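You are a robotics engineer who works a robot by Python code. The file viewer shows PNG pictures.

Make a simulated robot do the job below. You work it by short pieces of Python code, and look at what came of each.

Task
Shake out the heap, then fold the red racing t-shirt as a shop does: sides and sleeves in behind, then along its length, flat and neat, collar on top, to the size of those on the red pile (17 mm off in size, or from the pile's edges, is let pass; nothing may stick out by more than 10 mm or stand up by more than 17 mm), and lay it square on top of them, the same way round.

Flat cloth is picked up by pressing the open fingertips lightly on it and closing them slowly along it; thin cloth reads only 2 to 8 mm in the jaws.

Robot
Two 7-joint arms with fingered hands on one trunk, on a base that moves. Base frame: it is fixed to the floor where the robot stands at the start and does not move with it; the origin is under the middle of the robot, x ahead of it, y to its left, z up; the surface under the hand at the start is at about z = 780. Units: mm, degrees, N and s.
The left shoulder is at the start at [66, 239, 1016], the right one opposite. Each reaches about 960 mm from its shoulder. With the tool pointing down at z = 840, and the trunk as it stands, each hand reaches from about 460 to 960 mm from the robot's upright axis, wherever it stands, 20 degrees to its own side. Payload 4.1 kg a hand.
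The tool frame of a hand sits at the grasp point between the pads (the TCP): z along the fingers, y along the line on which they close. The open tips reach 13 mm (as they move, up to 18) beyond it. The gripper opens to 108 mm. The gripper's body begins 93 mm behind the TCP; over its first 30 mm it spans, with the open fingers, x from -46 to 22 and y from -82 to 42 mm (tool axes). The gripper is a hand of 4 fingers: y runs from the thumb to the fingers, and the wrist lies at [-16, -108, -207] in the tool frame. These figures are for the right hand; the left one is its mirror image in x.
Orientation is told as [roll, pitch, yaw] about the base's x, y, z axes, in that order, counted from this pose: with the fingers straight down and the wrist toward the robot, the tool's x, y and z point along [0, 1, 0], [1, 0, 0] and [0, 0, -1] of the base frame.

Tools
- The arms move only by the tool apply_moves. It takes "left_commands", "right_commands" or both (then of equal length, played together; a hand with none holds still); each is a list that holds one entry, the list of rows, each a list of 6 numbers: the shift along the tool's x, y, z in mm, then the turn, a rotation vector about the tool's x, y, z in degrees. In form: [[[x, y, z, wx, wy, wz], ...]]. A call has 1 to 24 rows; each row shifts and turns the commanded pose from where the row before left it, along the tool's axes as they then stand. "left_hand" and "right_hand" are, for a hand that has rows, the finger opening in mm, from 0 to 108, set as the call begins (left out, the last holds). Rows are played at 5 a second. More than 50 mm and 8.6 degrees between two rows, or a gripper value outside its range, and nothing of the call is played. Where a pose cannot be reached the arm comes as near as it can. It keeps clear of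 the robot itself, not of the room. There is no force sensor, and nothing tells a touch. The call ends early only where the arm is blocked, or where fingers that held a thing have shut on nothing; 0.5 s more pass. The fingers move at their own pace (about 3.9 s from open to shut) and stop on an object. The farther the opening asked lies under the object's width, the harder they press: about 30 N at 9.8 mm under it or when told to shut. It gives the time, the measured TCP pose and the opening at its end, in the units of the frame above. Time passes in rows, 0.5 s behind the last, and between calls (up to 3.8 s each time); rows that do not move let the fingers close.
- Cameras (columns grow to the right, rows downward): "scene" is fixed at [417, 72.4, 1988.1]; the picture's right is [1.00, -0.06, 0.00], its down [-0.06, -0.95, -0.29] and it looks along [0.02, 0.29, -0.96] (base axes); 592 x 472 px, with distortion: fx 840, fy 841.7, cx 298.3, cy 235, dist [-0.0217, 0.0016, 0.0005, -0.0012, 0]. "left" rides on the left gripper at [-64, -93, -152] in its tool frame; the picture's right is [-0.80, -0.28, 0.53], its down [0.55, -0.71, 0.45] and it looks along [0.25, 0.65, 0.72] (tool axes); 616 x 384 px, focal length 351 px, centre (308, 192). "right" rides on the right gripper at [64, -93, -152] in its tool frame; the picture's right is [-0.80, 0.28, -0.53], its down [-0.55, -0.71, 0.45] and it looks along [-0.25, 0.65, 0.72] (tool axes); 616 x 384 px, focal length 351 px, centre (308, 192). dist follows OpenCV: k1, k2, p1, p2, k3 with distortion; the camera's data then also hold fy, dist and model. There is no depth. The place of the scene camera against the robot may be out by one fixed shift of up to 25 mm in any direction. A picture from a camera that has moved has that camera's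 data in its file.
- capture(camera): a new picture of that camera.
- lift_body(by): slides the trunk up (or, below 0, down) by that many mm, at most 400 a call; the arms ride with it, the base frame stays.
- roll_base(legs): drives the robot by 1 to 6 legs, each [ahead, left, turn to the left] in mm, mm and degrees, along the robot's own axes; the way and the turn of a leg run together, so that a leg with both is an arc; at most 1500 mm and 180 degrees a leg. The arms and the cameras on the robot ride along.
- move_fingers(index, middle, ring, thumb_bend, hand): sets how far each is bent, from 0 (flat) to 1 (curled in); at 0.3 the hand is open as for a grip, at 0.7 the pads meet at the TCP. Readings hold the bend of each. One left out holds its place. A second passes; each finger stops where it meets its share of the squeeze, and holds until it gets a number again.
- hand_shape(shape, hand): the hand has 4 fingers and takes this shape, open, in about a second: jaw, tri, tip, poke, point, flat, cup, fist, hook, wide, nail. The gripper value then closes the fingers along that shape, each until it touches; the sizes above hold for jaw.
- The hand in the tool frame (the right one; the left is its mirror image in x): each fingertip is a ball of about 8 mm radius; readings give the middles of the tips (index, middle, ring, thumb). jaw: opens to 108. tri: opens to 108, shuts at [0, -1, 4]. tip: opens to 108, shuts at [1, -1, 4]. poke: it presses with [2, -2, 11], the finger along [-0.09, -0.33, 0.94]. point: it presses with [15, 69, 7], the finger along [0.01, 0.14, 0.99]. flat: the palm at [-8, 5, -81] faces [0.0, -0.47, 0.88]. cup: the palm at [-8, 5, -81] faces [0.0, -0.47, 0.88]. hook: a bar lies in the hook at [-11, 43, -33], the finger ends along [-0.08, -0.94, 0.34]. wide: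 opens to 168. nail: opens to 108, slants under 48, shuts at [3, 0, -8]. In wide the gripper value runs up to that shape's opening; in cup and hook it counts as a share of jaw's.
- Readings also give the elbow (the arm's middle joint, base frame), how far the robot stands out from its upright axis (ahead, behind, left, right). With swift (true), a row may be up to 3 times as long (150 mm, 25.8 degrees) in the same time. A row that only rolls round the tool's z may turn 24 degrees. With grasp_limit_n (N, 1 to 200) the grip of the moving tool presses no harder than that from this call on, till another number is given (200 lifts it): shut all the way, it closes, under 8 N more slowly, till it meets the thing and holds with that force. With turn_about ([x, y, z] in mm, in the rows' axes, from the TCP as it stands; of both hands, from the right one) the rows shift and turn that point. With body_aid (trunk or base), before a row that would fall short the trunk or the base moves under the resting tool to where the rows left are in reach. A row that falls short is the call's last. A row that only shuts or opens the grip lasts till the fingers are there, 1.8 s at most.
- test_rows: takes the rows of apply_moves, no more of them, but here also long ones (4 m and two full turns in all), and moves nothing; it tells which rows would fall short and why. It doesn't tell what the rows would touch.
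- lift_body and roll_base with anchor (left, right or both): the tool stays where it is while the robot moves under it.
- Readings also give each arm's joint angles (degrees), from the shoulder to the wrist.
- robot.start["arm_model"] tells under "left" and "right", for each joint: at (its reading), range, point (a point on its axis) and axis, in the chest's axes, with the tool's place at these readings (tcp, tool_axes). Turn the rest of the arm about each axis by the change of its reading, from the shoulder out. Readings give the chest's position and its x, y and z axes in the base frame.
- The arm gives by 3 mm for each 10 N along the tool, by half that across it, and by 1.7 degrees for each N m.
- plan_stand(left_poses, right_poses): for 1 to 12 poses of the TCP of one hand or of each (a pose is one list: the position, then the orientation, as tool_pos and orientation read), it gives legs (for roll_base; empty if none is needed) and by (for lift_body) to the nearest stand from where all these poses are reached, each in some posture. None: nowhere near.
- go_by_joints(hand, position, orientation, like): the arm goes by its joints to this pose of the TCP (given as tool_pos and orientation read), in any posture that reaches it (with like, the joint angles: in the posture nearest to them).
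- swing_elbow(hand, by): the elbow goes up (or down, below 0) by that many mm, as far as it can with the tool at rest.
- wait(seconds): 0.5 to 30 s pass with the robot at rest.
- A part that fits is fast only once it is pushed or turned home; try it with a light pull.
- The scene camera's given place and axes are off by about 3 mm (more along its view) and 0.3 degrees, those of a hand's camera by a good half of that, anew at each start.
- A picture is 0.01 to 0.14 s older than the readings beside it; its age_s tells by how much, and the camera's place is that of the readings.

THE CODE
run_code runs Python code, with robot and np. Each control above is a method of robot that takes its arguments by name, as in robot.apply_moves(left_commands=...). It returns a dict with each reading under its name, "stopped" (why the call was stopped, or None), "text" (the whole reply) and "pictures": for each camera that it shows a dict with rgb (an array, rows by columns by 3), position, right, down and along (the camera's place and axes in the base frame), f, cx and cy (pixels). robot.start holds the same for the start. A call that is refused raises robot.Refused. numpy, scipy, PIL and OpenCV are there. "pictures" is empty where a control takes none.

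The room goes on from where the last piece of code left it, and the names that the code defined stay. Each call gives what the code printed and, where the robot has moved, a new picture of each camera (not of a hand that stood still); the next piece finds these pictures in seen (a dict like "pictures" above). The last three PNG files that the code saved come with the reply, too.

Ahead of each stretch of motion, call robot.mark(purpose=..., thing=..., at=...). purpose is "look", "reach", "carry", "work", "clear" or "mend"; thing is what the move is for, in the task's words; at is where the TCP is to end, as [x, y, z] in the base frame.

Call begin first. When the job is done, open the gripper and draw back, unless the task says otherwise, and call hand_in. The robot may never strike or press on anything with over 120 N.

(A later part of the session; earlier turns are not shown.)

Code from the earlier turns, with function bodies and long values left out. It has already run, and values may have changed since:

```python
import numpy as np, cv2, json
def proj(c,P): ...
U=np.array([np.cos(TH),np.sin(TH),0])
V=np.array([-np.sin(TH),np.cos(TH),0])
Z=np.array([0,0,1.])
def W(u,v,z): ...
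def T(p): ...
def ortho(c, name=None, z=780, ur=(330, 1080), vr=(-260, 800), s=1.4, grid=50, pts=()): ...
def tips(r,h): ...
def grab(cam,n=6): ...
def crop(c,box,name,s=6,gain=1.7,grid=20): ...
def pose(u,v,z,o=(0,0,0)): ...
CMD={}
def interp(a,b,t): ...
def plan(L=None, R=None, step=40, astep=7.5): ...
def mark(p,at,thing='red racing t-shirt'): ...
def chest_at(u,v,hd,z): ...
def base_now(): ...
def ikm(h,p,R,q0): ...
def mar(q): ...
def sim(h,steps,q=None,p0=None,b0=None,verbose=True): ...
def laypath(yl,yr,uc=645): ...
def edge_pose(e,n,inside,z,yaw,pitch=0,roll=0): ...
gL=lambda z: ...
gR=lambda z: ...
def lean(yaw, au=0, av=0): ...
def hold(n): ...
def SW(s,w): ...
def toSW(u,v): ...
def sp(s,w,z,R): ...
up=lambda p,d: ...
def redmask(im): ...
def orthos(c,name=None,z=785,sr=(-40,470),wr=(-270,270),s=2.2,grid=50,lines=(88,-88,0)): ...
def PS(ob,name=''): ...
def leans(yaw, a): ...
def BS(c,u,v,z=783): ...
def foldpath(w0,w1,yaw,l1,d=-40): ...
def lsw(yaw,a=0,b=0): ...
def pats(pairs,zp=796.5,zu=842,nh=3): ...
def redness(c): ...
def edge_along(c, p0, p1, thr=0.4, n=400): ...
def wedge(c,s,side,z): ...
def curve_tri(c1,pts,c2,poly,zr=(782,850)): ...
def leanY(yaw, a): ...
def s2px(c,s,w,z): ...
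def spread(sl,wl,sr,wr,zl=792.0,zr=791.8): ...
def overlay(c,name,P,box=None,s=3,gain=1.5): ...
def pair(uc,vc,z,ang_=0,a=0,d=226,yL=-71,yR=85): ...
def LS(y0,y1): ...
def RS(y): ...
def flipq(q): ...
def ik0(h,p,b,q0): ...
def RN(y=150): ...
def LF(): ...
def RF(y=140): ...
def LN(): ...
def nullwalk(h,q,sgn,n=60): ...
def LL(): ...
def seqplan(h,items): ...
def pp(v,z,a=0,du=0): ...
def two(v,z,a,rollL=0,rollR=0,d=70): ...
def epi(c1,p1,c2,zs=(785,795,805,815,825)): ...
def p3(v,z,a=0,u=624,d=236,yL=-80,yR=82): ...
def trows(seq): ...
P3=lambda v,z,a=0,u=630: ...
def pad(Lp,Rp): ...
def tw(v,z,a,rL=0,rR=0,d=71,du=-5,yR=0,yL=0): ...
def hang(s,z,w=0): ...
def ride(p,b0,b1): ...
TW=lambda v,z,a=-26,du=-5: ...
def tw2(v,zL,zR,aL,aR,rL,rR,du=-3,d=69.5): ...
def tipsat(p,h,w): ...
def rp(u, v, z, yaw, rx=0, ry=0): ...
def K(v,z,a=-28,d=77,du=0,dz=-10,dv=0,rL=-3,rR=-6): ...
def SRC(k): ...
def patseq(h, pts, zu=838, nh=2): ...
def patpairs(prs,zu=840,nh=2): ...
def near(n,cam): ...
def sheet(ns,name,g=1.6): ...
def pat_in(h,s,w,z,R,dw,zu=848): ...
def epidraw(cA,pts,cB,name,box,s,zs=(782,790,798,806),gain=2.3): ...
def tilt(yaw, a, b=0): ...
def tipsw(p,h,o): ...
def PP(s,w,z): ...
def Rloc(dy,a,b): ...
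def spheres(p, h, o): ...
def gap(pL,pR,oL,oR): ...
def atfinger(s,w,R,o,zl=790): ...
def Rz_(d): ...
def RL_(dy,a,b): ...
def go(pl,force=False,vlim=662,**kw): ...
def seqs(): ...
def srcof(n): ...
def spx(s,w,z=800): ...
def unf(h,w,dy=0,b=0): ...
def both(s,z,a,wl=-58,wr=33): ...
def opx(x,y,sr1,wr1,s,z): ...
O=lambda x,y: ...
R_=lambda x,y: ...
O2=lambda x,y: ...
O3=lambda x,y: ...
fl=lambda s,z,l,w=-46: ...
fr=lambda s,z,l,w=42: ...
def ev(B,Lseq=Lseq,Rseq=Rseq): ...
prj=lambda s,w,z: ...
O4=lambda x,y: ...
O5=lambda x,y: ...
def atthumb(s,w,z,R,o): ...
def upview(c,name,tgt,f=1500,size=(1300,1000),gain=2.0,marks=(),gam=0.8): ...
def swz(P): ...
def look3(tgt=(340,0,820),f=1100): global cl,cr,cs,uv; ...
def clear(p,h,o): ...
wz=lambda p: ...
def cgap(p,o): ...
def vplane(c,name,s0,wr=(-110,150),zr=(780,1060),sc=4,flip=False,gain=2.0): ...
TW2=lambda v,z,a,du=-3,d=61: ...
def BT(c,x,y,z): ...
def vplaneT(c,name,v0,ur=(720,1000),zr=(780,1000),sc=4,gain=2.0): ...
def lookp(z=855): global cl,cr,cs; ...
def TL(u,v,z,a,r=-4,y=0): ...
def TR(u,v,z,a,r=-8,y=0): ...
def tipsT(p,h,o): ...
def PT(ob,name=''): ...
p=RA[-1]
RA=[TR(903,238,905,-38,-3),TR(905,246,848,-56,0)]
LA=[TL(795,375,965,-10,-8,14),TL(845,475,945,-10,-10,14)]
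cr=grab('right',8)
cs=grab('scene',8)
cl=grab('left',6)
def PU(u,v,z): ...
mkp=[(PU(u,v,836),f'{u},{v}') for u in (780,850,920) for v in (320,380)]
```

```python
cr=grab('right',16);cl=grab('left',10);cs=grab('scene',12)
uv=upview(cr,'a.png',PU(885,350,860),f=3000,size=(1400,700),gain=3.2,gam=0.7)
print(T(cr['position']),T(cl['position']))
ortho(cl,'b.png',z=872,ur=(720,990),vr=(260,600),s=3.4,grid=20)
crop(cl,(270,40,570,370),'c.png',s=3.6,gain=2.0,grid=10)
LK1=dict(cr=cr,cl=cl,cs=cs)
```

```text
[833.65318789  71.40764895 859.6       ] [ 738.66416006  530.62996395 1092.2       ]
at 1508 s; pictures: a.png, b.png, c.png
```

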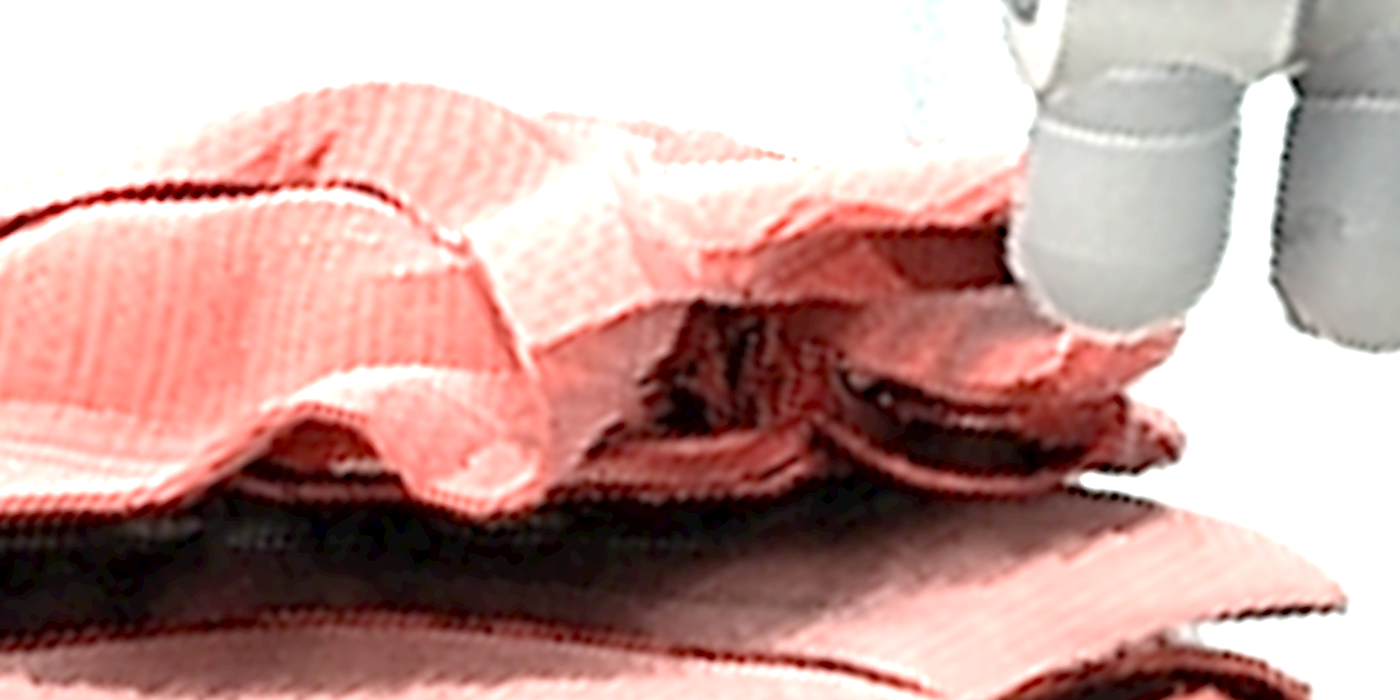

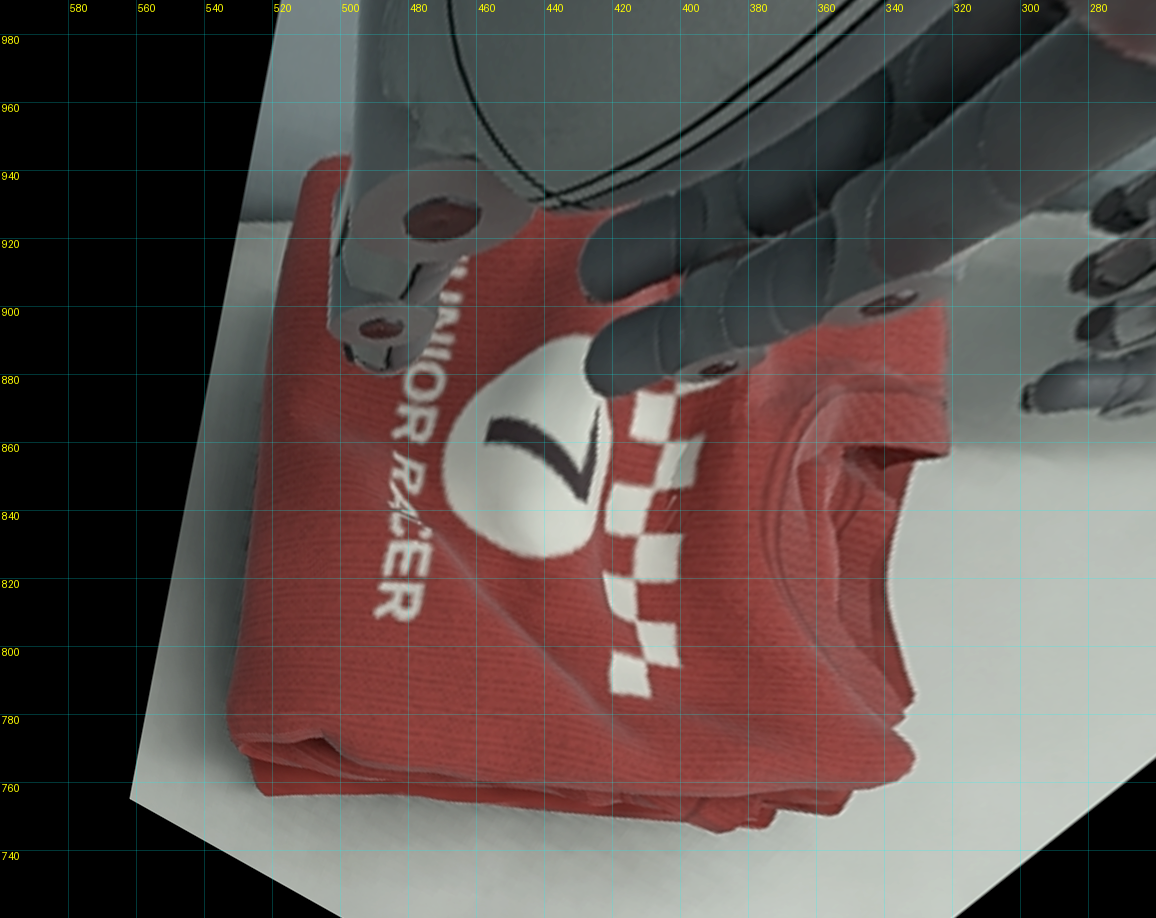

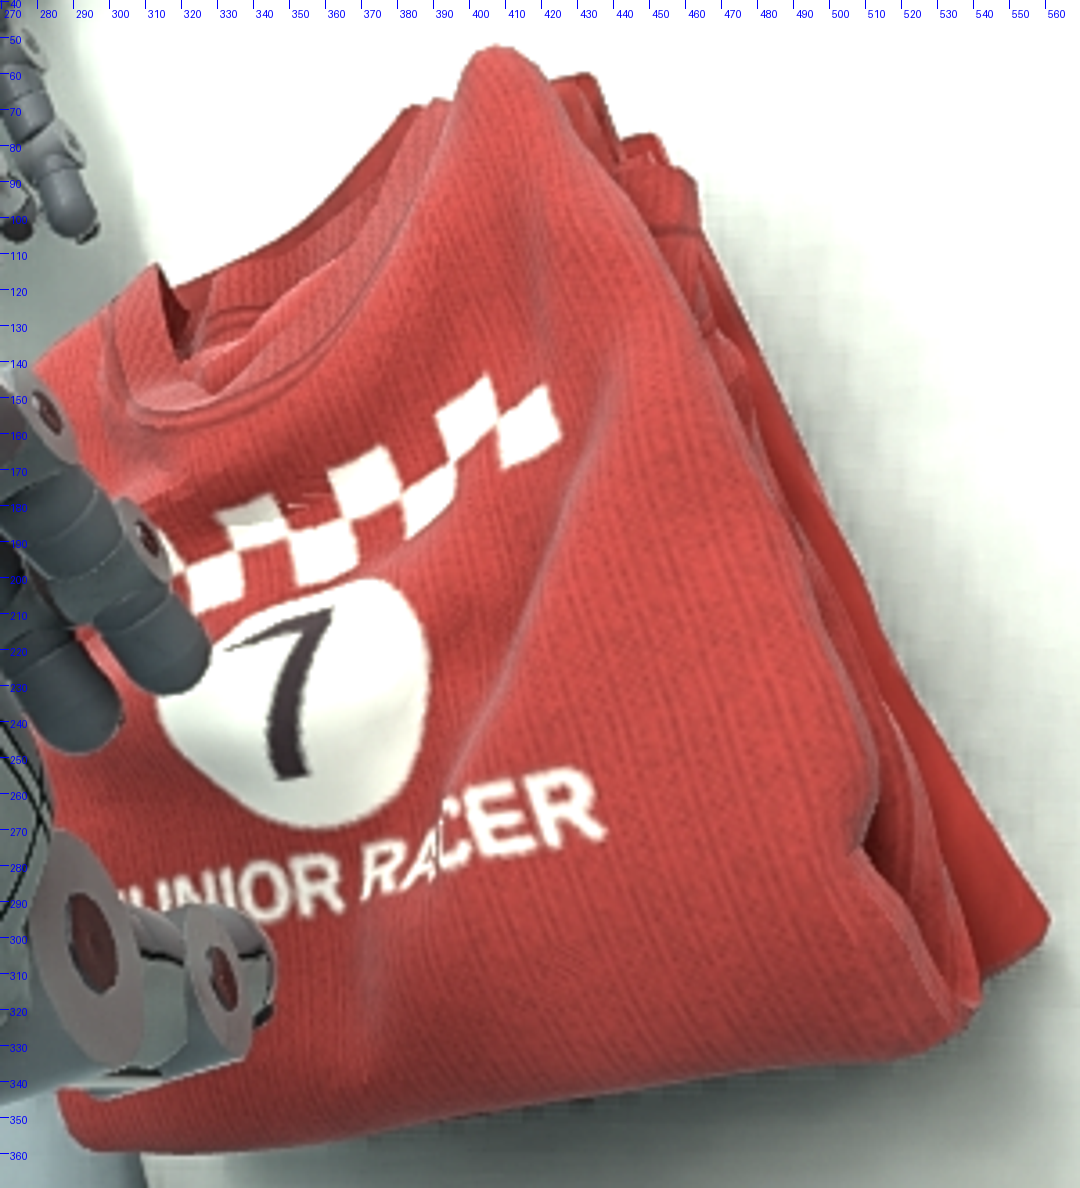

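```python
crop(cs,(335,0,505,135),'a.png',s=7.5,gain=1.9,grid=10)
# dense plane sweep between left and scene cameras
from scipy.ndimage import gaussian_filter,uniform_filter
def sweep(cams,ur=(745,955),vr=(295,540),zs=np.arange(840,900,1.),st=1.0,win=7):
    us=np.arange(ur[1],ur[0],-st);vs=np.arange(vr[1],vr[0],-st);vv,uu=np.meshgrid(vs,us);sc=[]
    for z in zs:
        P=uu[...,None]*U+vv[...,None]*V+z*Z;ims=[];ok=np.ones(uu.shape,bool)
        for c in cams:
            px=proj(c,P.reshape(-1,3)).reshape(*uu.shape,2).astype(np.float32)
            g=np.log(c['rgb'][...,1].astype(np.float32)+8)
            im=gaussian_filter(cv2.remap(g,px[...,0],px[...,1],cv2.INTER_LINEAR),1.0);ok&=(px[...,1]>1)&(px[...,1]<c['rgb'].shape[0]-1)
            ims.append(im)
        a,b=ims;ma,mb=gaussian_filter(a,win/2),gaussian_filter(b,win/2)
        va=gaussian_filter(a*a,win/2)-ma*ma;vb=gaussian_filter(b*b,win/2)-mb*mb
        n=(gaussian_filter(a*b,win/2)-ma*mb)/np.sqrt((va+2e-3)*(vb+2e-3));sc.append(np.where(ok,n,-1))
    sc=np.array(sc);return us,vs,zs[sc.argmax(0)],sc.max(0)
def hmap(cams,thr=0.85,step=12,**k):
    us,vs,zz,q=sweep(cams,**k)
    print('u\\v '+' '.join(f'{v:4.0f}' for v in vs[step//2::step]))
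    for i in range(0,len(us)-step+1,step):
        row=[]
        for j in range(0,len(vs)-step//2,step):
            m=q[i:i+step,j:j+step]>thr;row.append(f'{np.median(zz[i:i+step,j:j+step][m]):4.0f}' if m.sum()>12 else '   .')
        print(f'{us[i+step//2]:4.0f}',' '.join(row))
hmap([cl,cs])
```

```text
u\v  534  522  510  498  486  474  462  450  438  426  414  402  390  378  366  354  342  330  318  306
 949    .    .    .    .    .    .    .    .    .    .    .    .    .    .    .    .    .    .    .    .
 937    .    .    .    .    .    .    .    .    .    .    .    .    .    .    .    .    .    .    .    .
 925    .    .    .    .    .    .    .    .    .    .    .    .    .    .    .    .    .    .    .    .
 913    .    .    .    .    .    .    .    .    .    .    .    .    .    .    .    .    .    .    .    .
 901    .    .    .    .    .    .    .    .    .    .    .    .    .    .    .    .    .    .    .    .
 889    .    .    .    .    .    .    .  875  880    .    .    .    .    .    .    .    .    .    .    .
 877    .    .    .    .    .    .  869  874  877  872  873  872    .    .    .    .    .    .    .    .
 865    .    .    .    .    .    .    .  879  880  874  873  872  874    .    .    .    .    .    .    .
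 853    .    .    .    .    .  865  865  878  880    .  869  870  873    .    .    .    .    .    .    .
 841    .    .    .    .    .  865  866  867  878  868  866  866  873    .    .    .    .    .    .    .
 829    .    .    .    .    .    .  868  869  872  870  863  866  867    .    .    .    .    .    .    .
 817    .    .    .    .    .  879    .  871  874  864  863  862  866    .    .    .    .    .    .    .
 805    .    .    .    .  879  880    .    .    .  865  863  862  863    .    .    .    .    .    .    .
 793    .    .    .    .    .    .    .    .    .  866  865  863  862    .    .    .    .    .    .    .
 781    .    .    .    .    .    .    .    .    .    .  866  865    .    .    .    .    .    .    .    .
 769    .    .    .    .    .    .    .    .    .    .    .    .    .    .    .    .    .    .    .    .
 757    .    .    .  899  899    .    .    .    .    .    .    .    .    .    .    .    .    .    .    .
at 1508 s; pictures: a.png
```

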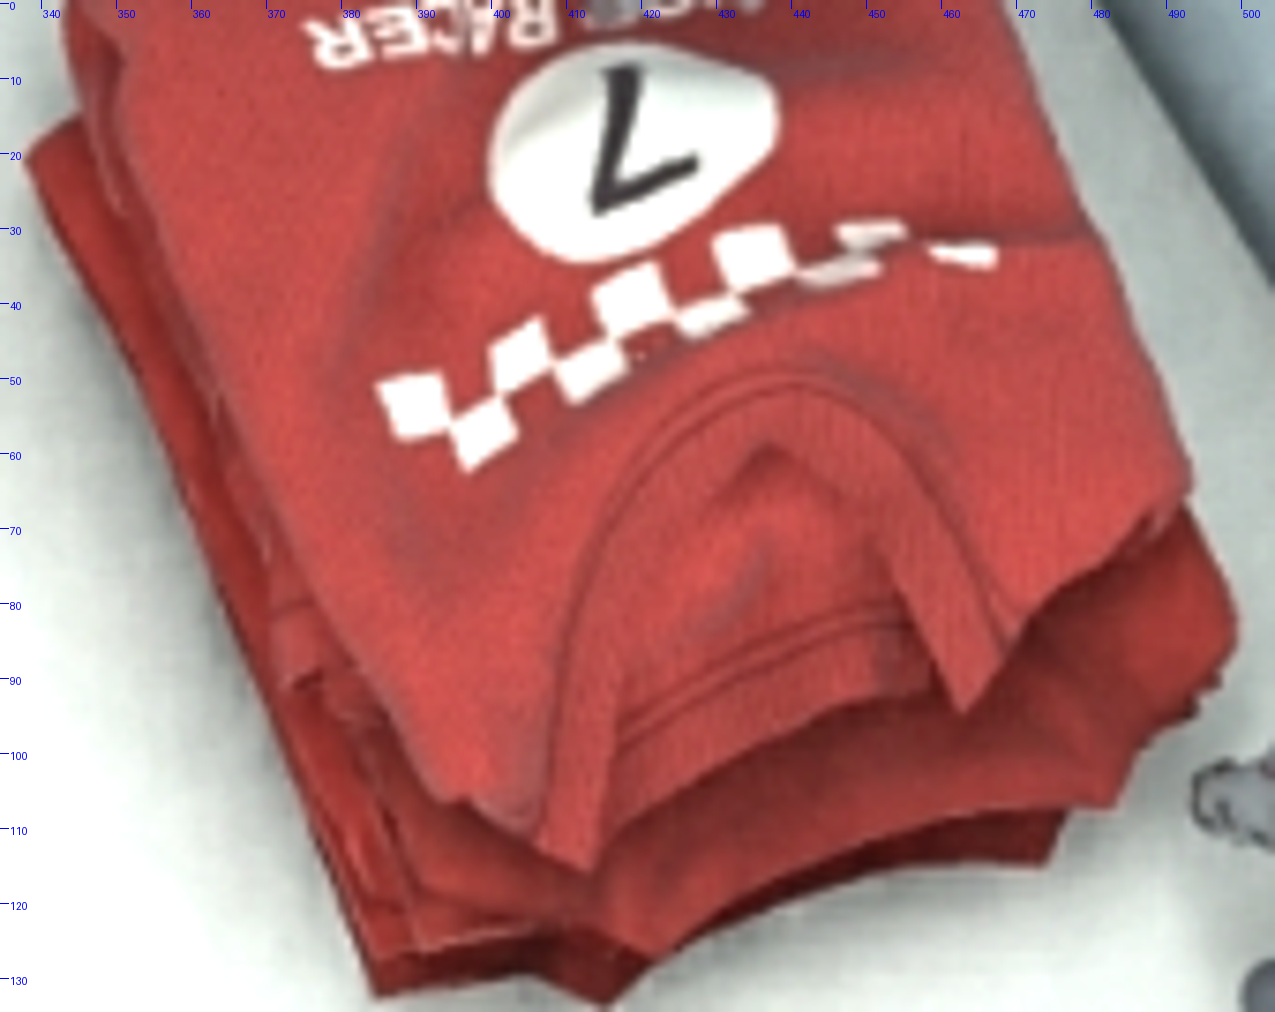

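```python
def PL(u,v,z,yaw=-4,au=0,av=0): return pose(u,v,z,lean(yaw,au,av))
for yaw in (-4,-15):
  for av in (0,-10):
    seq=[PL(840,420,940,-45,-4,av-4),PL(835,350,900,yaw,0,av),PL(835,350,862,yaw,0,av)]
    print(yaw,av);sim('left',[(p,None) for p in seq])
seqR=[TR(870,250,842,-42,0),TR(841,262,836,-35,0),TR(842,292,836,-35,0)]
sim('right',[(p,None) for p in seqR]);print(tipsT(seqR[-1],'right',0))
print([gap(PL(845,350,860),p,106,0) for p in seqR])
```

```text
-4 0
  l [840. 420. 940.] q [  95.   24. -106.   49.  -40.   37.  134.] el [ 456.  609. 1220.] vmax 609 marg 28 err 0.0
  l [835. 350. 900.] q [ 114.    9. -147.   65.   -3.    9.  172.] el [ 471.  486. 1303.] vmax 599 marg 0 err 21.8
  l [835. 350. 862.] q [ 110.    7. -147.   63.   -5.    7.  172.] el [ 478.  490. 1273.] vmax 490 marg 0 err 23.1
-4 -10
  l [840. 420. 940.] q [ 100.   21. -113.   49.  -45.   38.  141.] el [ 464.  580. 1248.] vmax 595 marg 31 err 0.0
  l [835. 350. 900.] q [ 114.    7. -147.   60.  -11.   14.  172.] el [ 473.  481. 1297.] vmax 564 marg 0 err 57.5
  l [835. 350. 862.] q [ 109.    6. -147.   57.  -12.   13.  172.] el [ 480.  484. 1265.] vmax 484 marg 0 err 59.6
-15 0
  l [840. 420. 940.] q [  95.   24. -106.   49.  -40.   37.  134.] el [ 456.  609. 1220.] vmax 609 marg 28 err 0.0
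  l [835. 350. 900.] q [ 111.   11. -140.   60.  -18.   14.  172.] el [ 474.  505. 1287.] vmax 598 marg 0 err 0.0
  l [835. 350. 862.] q [ 107.    9. -141.   58.  -18.   12.  171.] el [ 480.  504. 1258.] vmax 504 marg 1 err 0.0
-15 -10
  l [840. 420. 940.] q [ 100.   21. -113.   49.  -45.   38.  141.] el [ 464.  580. 1248.] vmax 595 marg 31 err 0.0
  l [835. 350. 900.] q [ 114.    5. -147.   58.  -16.   17.  172.] el [ 475.  466. 1295.] vmax 563 marg 0 err 14.4
  l [835. 350. 862.] q [ 110.    4. -147.   55.  -17.   16.  172.] el [ 481.  469. 1264.] vmax 469 marg 0 err 17.4
  r [870. 250. 842.] q [ 42.  50. -58.  56. -13.  53.  71.] el [ 588. -119. 1002.] vmax -90 marg 44 err 0.0
  r [841. 262. 836.] q [ 43.  54. -61.  67. -18.  44.  78.] el [ 587. -140. 1020.] vmax -140 marg 65 err 0.0
  r [842. 292. 836.] q [ 45.  51. -62.  66. -19.  42.  79.] el [ 595. -120. 1016.] vmax -120 marg 64 err 0.0
[[834.0, 301.0, 838.0], [852.0, 300.0, 837.0], [870.0, 297.0, 840.0], [840.0, 286.0, 828.0]]
[(61, 0, 14), (54, 4, 17), (30, 4, 17)]
at 1508 s; pictures: none, as the robot has not moved
```

```python
o=86
LA=[PL(843,420,935,-48,-4,-2),PL(841,361,905,-19,0,5),PL(841,361,878,-19,0,5),PL(841,361,863.5,-19,0,5)]
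RA=[TR(880,248,845,-48,0),TR(850,254,839,-38,0),TR(841,260,836,-35,0),TR(841,262,836,-35,0)]
sim('left',[(p,None) for p in LA]);trows(list(zip(LA,RA)));print(tipsT(LA[-1],'left',o))
mark('reach',LA[-1])
r=go(plan(L=LA,R=RA,step=[20,20,12,5],astep=6),lw=o,rw=0,vlim=645)
print(r['left_fingertips'],[T(x).round(0).tolist() for x in tips(r,'left')])
def lookq(z=865):
    global cl,cr,cs
    cl=grab('left',4);cr=grab('right',6);cs=grab('scene',6)
    crop(cl,(150,0,616,384),'a.png',s=2.4,gain=1.9)
    upview(cr,'b.png',PU(850,360,855),f=1100,size=(1300,700),gain=2.0)
    ortho(cs,'c.png',z=z,ur=(720,990),vr=(260,600),s=3.4,grid=20)
lookq()
```

```text
l [843. 420. 935.] q [  92.   23. -103.   46.  -37.   40.  128.] el [ 457.  609. 1202.] vmax 609 marg 28 err 0.0
  l [841. 361. 905.] q [ 101.   18. -122.   55.  -36.   22.  172.] el [ 470.  564. 1243.] vmax 604 marg 0 err 0.0
  l [841. 361. 878.] q [  98.   16. -122.   53.  -37.   20.  171.] el [ 472.  562. 1223.] vmax 562 marg 1 err 0.0
  l [841. 361. 864.] q [  97.   16. -122.   52.  -37.   20.  170.] el [ 473.  561. 1211.] vmax 561 marg 2 err 0.0
every row is in reach
left fingertips at the last pose, as now bent (base frame): [[669.0, 644.0, 861.0], [668.0, 662.0, 860.0], [668.0, 680.0, 862.0], [617.0, 652.0, 860.0]]
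right fingertips at the last pose, as now bent (base frame): [[667.0, 578.0, 847.0], [684.0, 583.0, 847.0], [701.0, 587.0, 849.0], [689.0, 541.0, 819.0]]
[[886.0, 336.0, 862.0], [892.0, 354.0, 860.0], [898.0, 371.0, 863.0], [795.0, 382.0, 859.0]]
t=1512.6 stopped=None
 left: uvz=[838.9 362.8 864.9] rpy_t=[ -4.8  -1.8 -19.1] w=86.4 q=[98.3, 17.3, -123.1, 55.4, -37.0, 17.8, 171.4] el=[ 472.  567. 1223.]
 right: uvz=[841.2 262.3 835.6] rpy_t=[  2.6 -35.1  85.2] w=0.0 q=[42.1, 54.6, -60.3, 68.6, -18.6, 42.3, 77.8] el=[ 585. -146. 1020.]
 base uv=[107. 208.] hd=22.1 chest z=1169.6
 err {'left': [-2.1, 1.8, 1.4], 'right': [0.2, 0.3, -0.4]}
[[-8.4, 50.8, 3.5], [9.1, 51.3, 5.0], [28.1, 50.4, 0.4], [6.8, -50.1, 3.7]] [[884.0, 338.0, 864.0], [890.0, 354.0, 861.0], [896.0, 373.0, 864.0], [794.0, 385.0, 859.0]]
at 1513 s; pictures: scene, right, left, a.png, b.png, c.png
```

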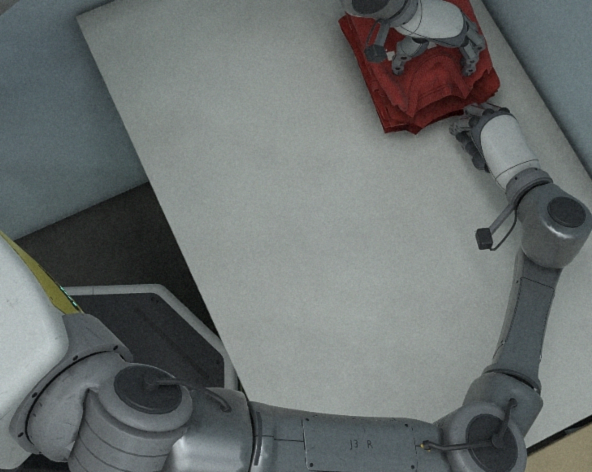

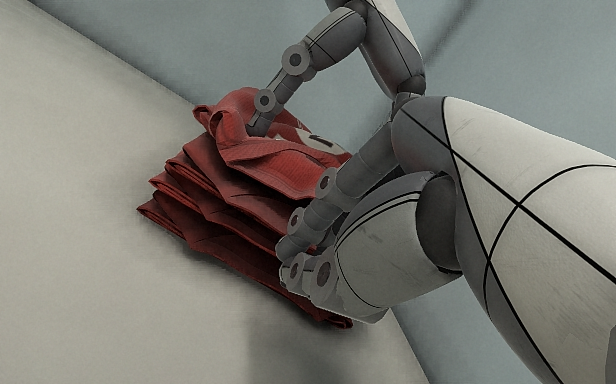

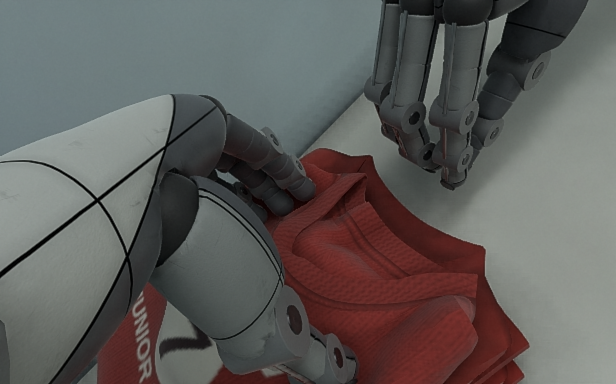

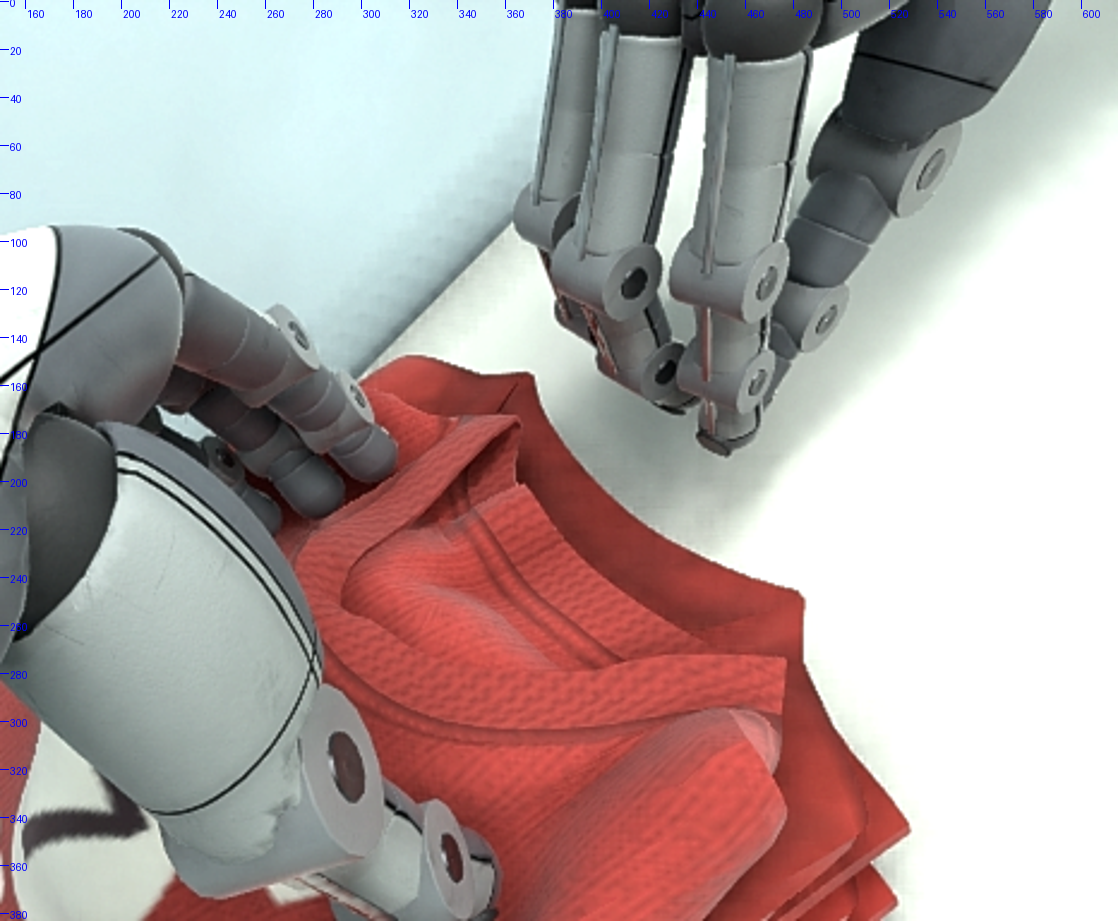

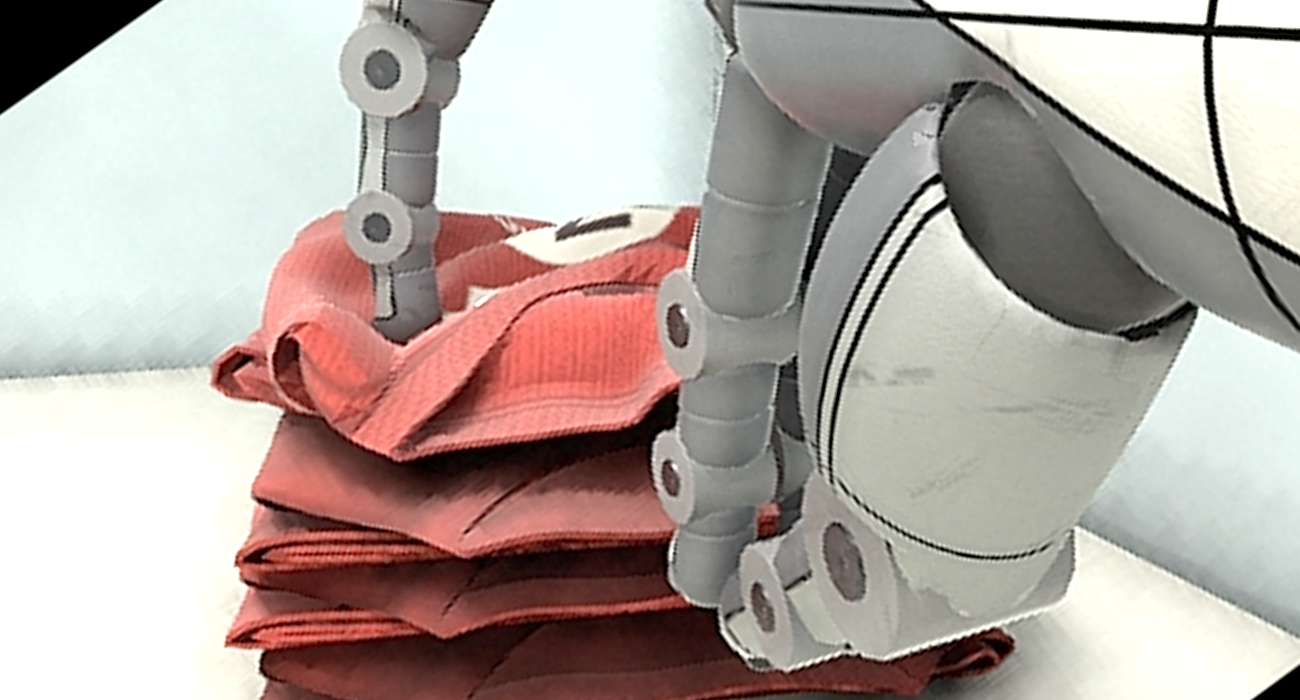

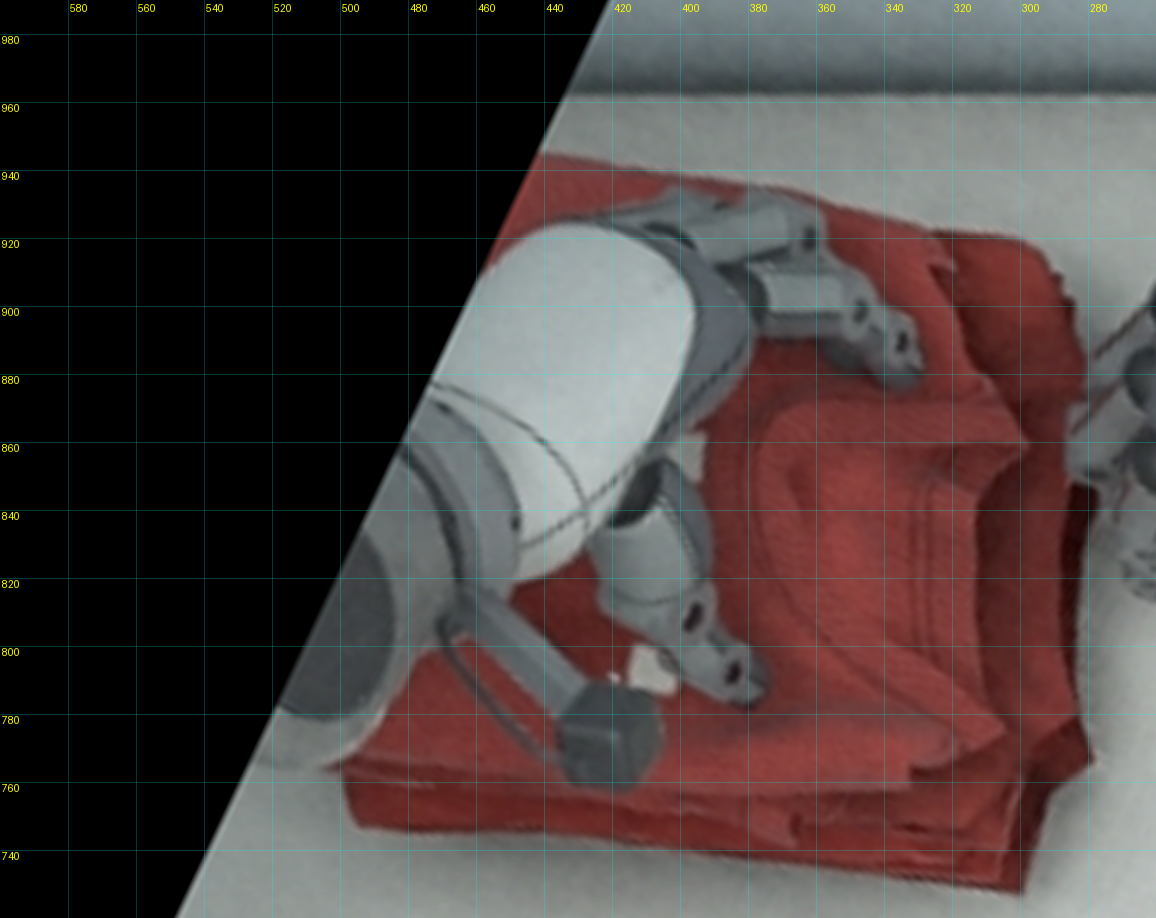

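```python
def tipoff(o): return np.array([-(1-8*o/108),-9-o*52/108,3-o/108])
def aboutthumb(p,R,o0,o1,dz=0):
    t=p[0]+p[1]@tipoff(o0)+dz*Z;return (t-R@tipoff(o1),R)
p1=aboutthumb(CMD['left'],lean(-19,1.6,5),86,86,-0.5)
p2=aboutthumb(p1,lean(-19,1.6,5),86,105)
print(tipsT(p1,'left',86),tipsT(p2,'left',105))
mark('work',p2)
r=go({'left':[p1,p1]},quiet=True)
print(T(np.array(r['left_tool_pos'])-p1[0]).round(1))
r=go({'left':[interp(p1,p2,t) for t in (.4,.75,1,1)]},lw=105);o=105
print(r['left_fingertips'],[T(x).round(0).tolist() for x in tips(r,'left')])
lookq()
```

```text
[[886.0, 336.0, 859.0], [892.0, 353.0, 857.0], [898.0, 371.0, 859.0], [795.0, 382.0, 859.0]] [[903.0, 328.0, 859.0], [910.0, 346.0, 857.0], [916.0, 363.0, 859.0], [795.0, 382.0, 859.0]]
[-1.7  1.8  2.2]
t=1514.5 stopped=None
 left: uvz=[847.  358.7 862.2] rpy_t=[ -5.1  -0.2 -19.1] w=102.2 q=[97.1, 15.2, -122.2, 50.5, -35.4, 21.9, 169.5] el=[ 475.  556. 1210.]
 right: uvz=[841.2 262.4 835.6] rpy_t=[  2.6 -35.1  85.2] w=0.0 q=[42.1, 54.7, -60.3, 68.6, -18.6, 42.2, 77.9] el=[ 585. -146. 1020.]
 base uv=[107. 208.] hd=22.1 chest z=1169.6
 err {'left': [-2.3, 2.1, 0.5]}
[[-7.9, 59.7, 3.7], [9.9, 63.2, 4.2], [27.2, 63.5, -0.4], [7.9, -63.0, -0.1]] [[901.0, 331.0, 859.0], [910.0, 347.0, 857.0], [916.0, 364.0, 860.0], [790.0, 387.0, 861.0]]
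at 1514 s; pictures: scene, left, a.png, b.png, c.png
```

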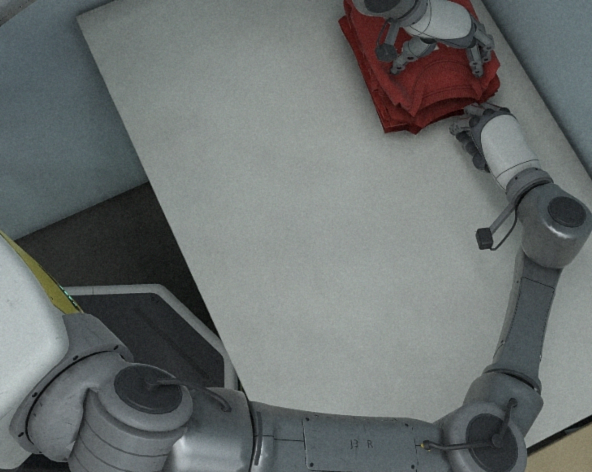

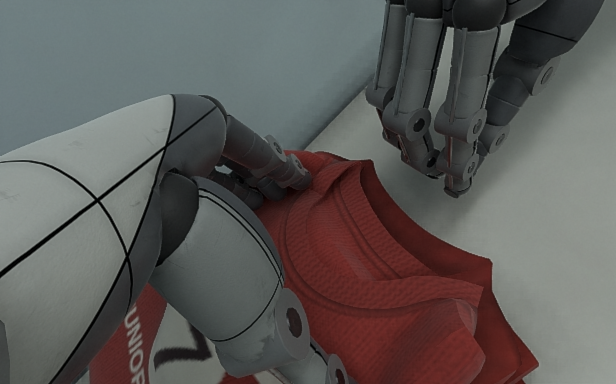

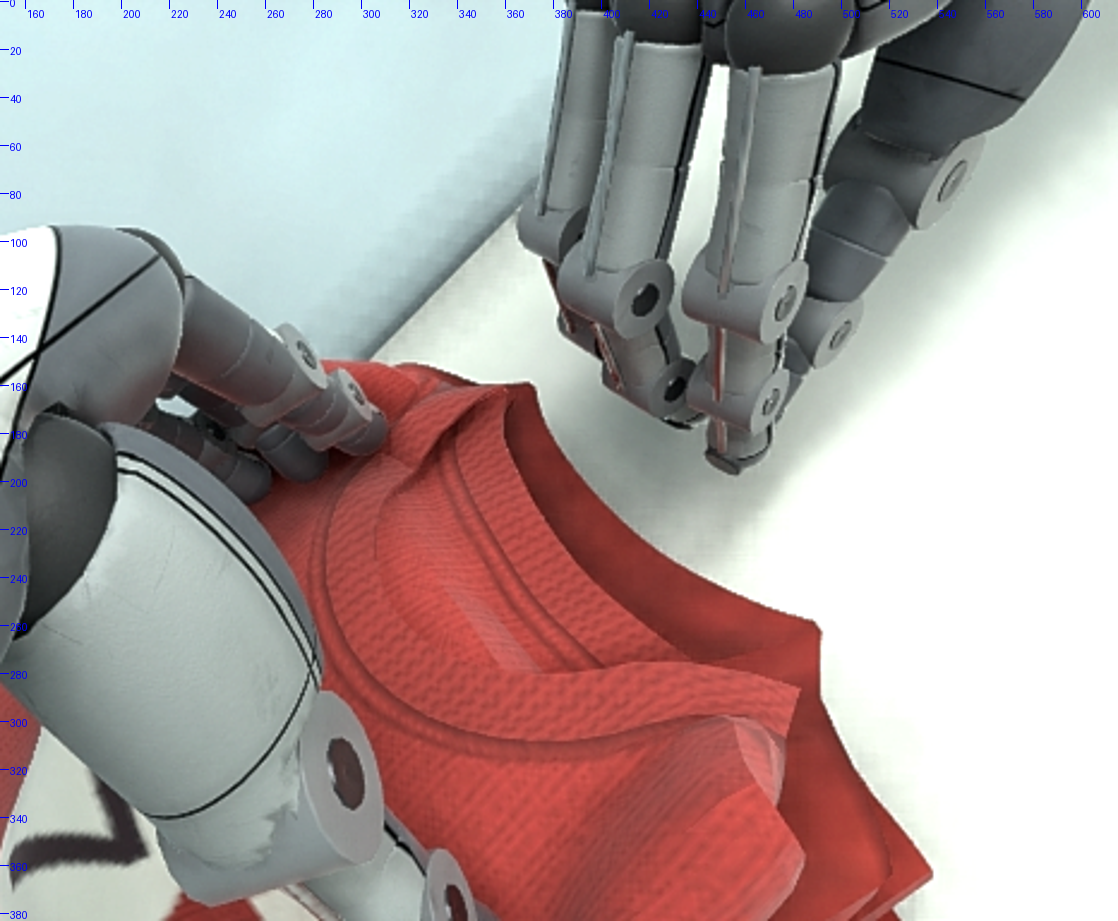

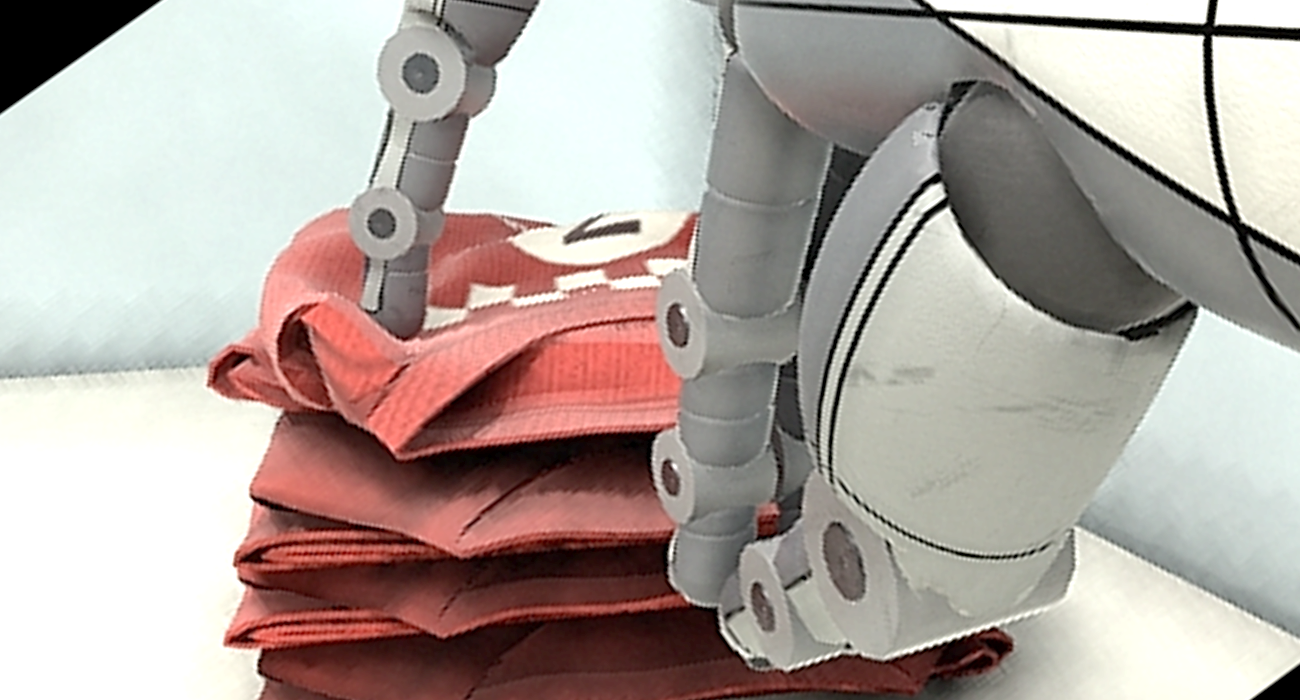

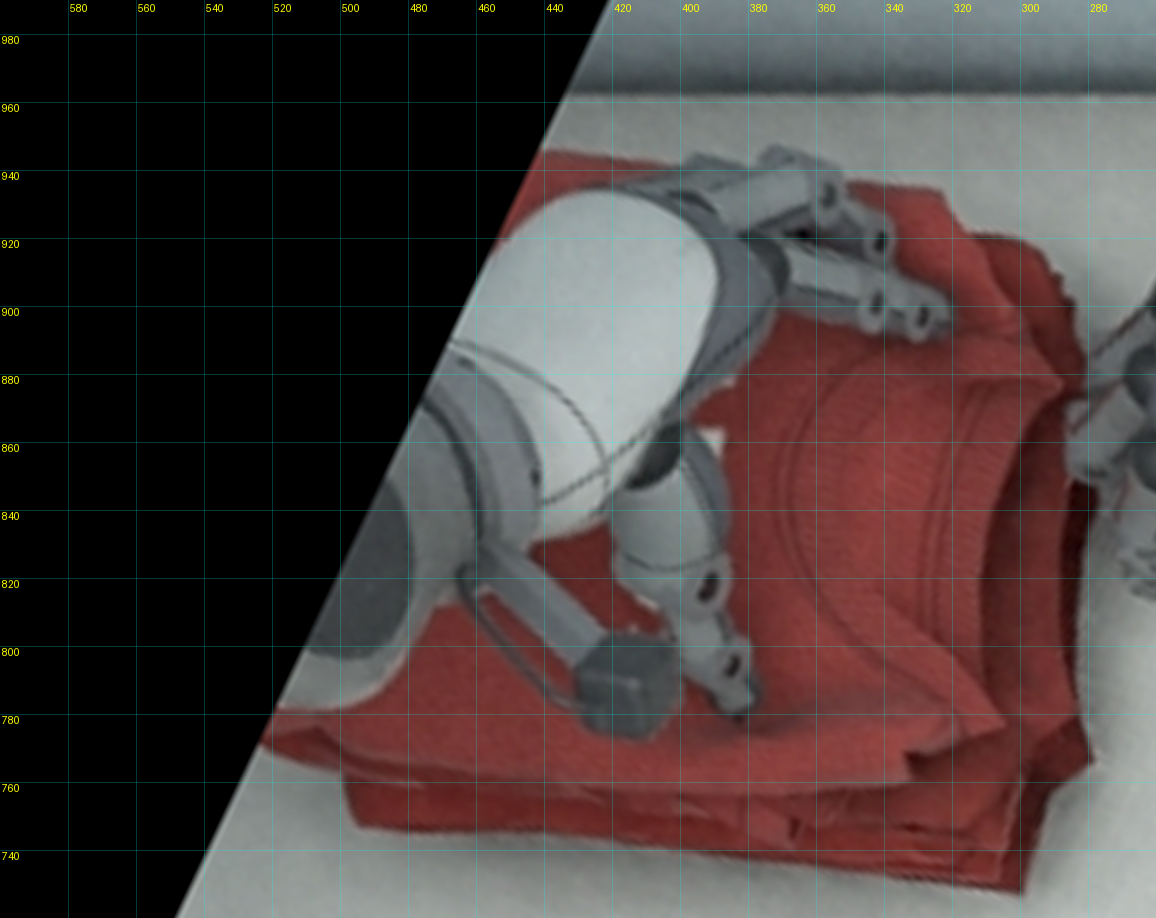

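```python
def shiftpin(p,o,dthumb,dfing,dz=0):
    th=np.degrees((dfing-dthumb)/120.);t=p[0]+p[1]@tipoff(o)+dthumb*V+dz*Z;R=Rz_(th)@p[1];return (t-R@tipoff(o),R)
pin0=CMD['left'];pin1=shiftpin(pin0,105,2,6)
RA=[TR(835,271,835,-48,0),TR(835.6,283,835,-48,0)]
print(tipsT(pin1,'left',105),tipsT(RA[-1],'right',0),gap(pin1,RA[-1],105,0));sim('left',[(pin1,None)])
mark('mend',RA[-1],thing='top shirt of the red pile')
r=go(plan(L=[pin0,pin1],R=RA,step=[6,3],astep=5))
lookq()
crop(cs,(335,0,515,150),'a.png',s=6.5,gain=1.9,grid=10)
```

```text
[[904.0, 334.0, 859.0], [911.0, 352.0, 857.0], [916.0, 369.0, 859.0], [795.0, 384.0, 859.0]] [[827.0, 292.0, 839.0], [846.0, 291.0, 838.0], [864.0, 287.0, 840.0], [834.0, 279.0, 826.0]] (43, 0, 15)
  l [850. 360. 862.] q [  96.   13. -123.   47.  -34.   23.  171.] el [ 477.  548. 1203.] vmax 548 marg 1 err 0.0
t=1516.6 stopped=None
 left: uvz=[847.6 362.7 862.4] rpy_t=[ -4.9   0.1 -17.6] w=103.0 q=[97.8, 15.1, -123.6, 50.7, -35.4, 21.5, 171.6] el=[ 475.  554. 1214.]
 right: uvz=[835.5 283.2 835. ] rpy_t=[  4.3 -48.   84.2] w=0.0 q=[36.3, 47.5, -52.3, 64.6, -11.6, 47.9, 67.6] el=[ 566. -125.  971.]
 base uv=[107. 208.] hd=22.1 chest z=1169.6
 err {'left': [-2.5, 2.3, 0.7], 'right': [-0.1, 0.2, 0.0]}
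at 1517 s; pictures: scene, right, left, b.png, c.png, a.png
```

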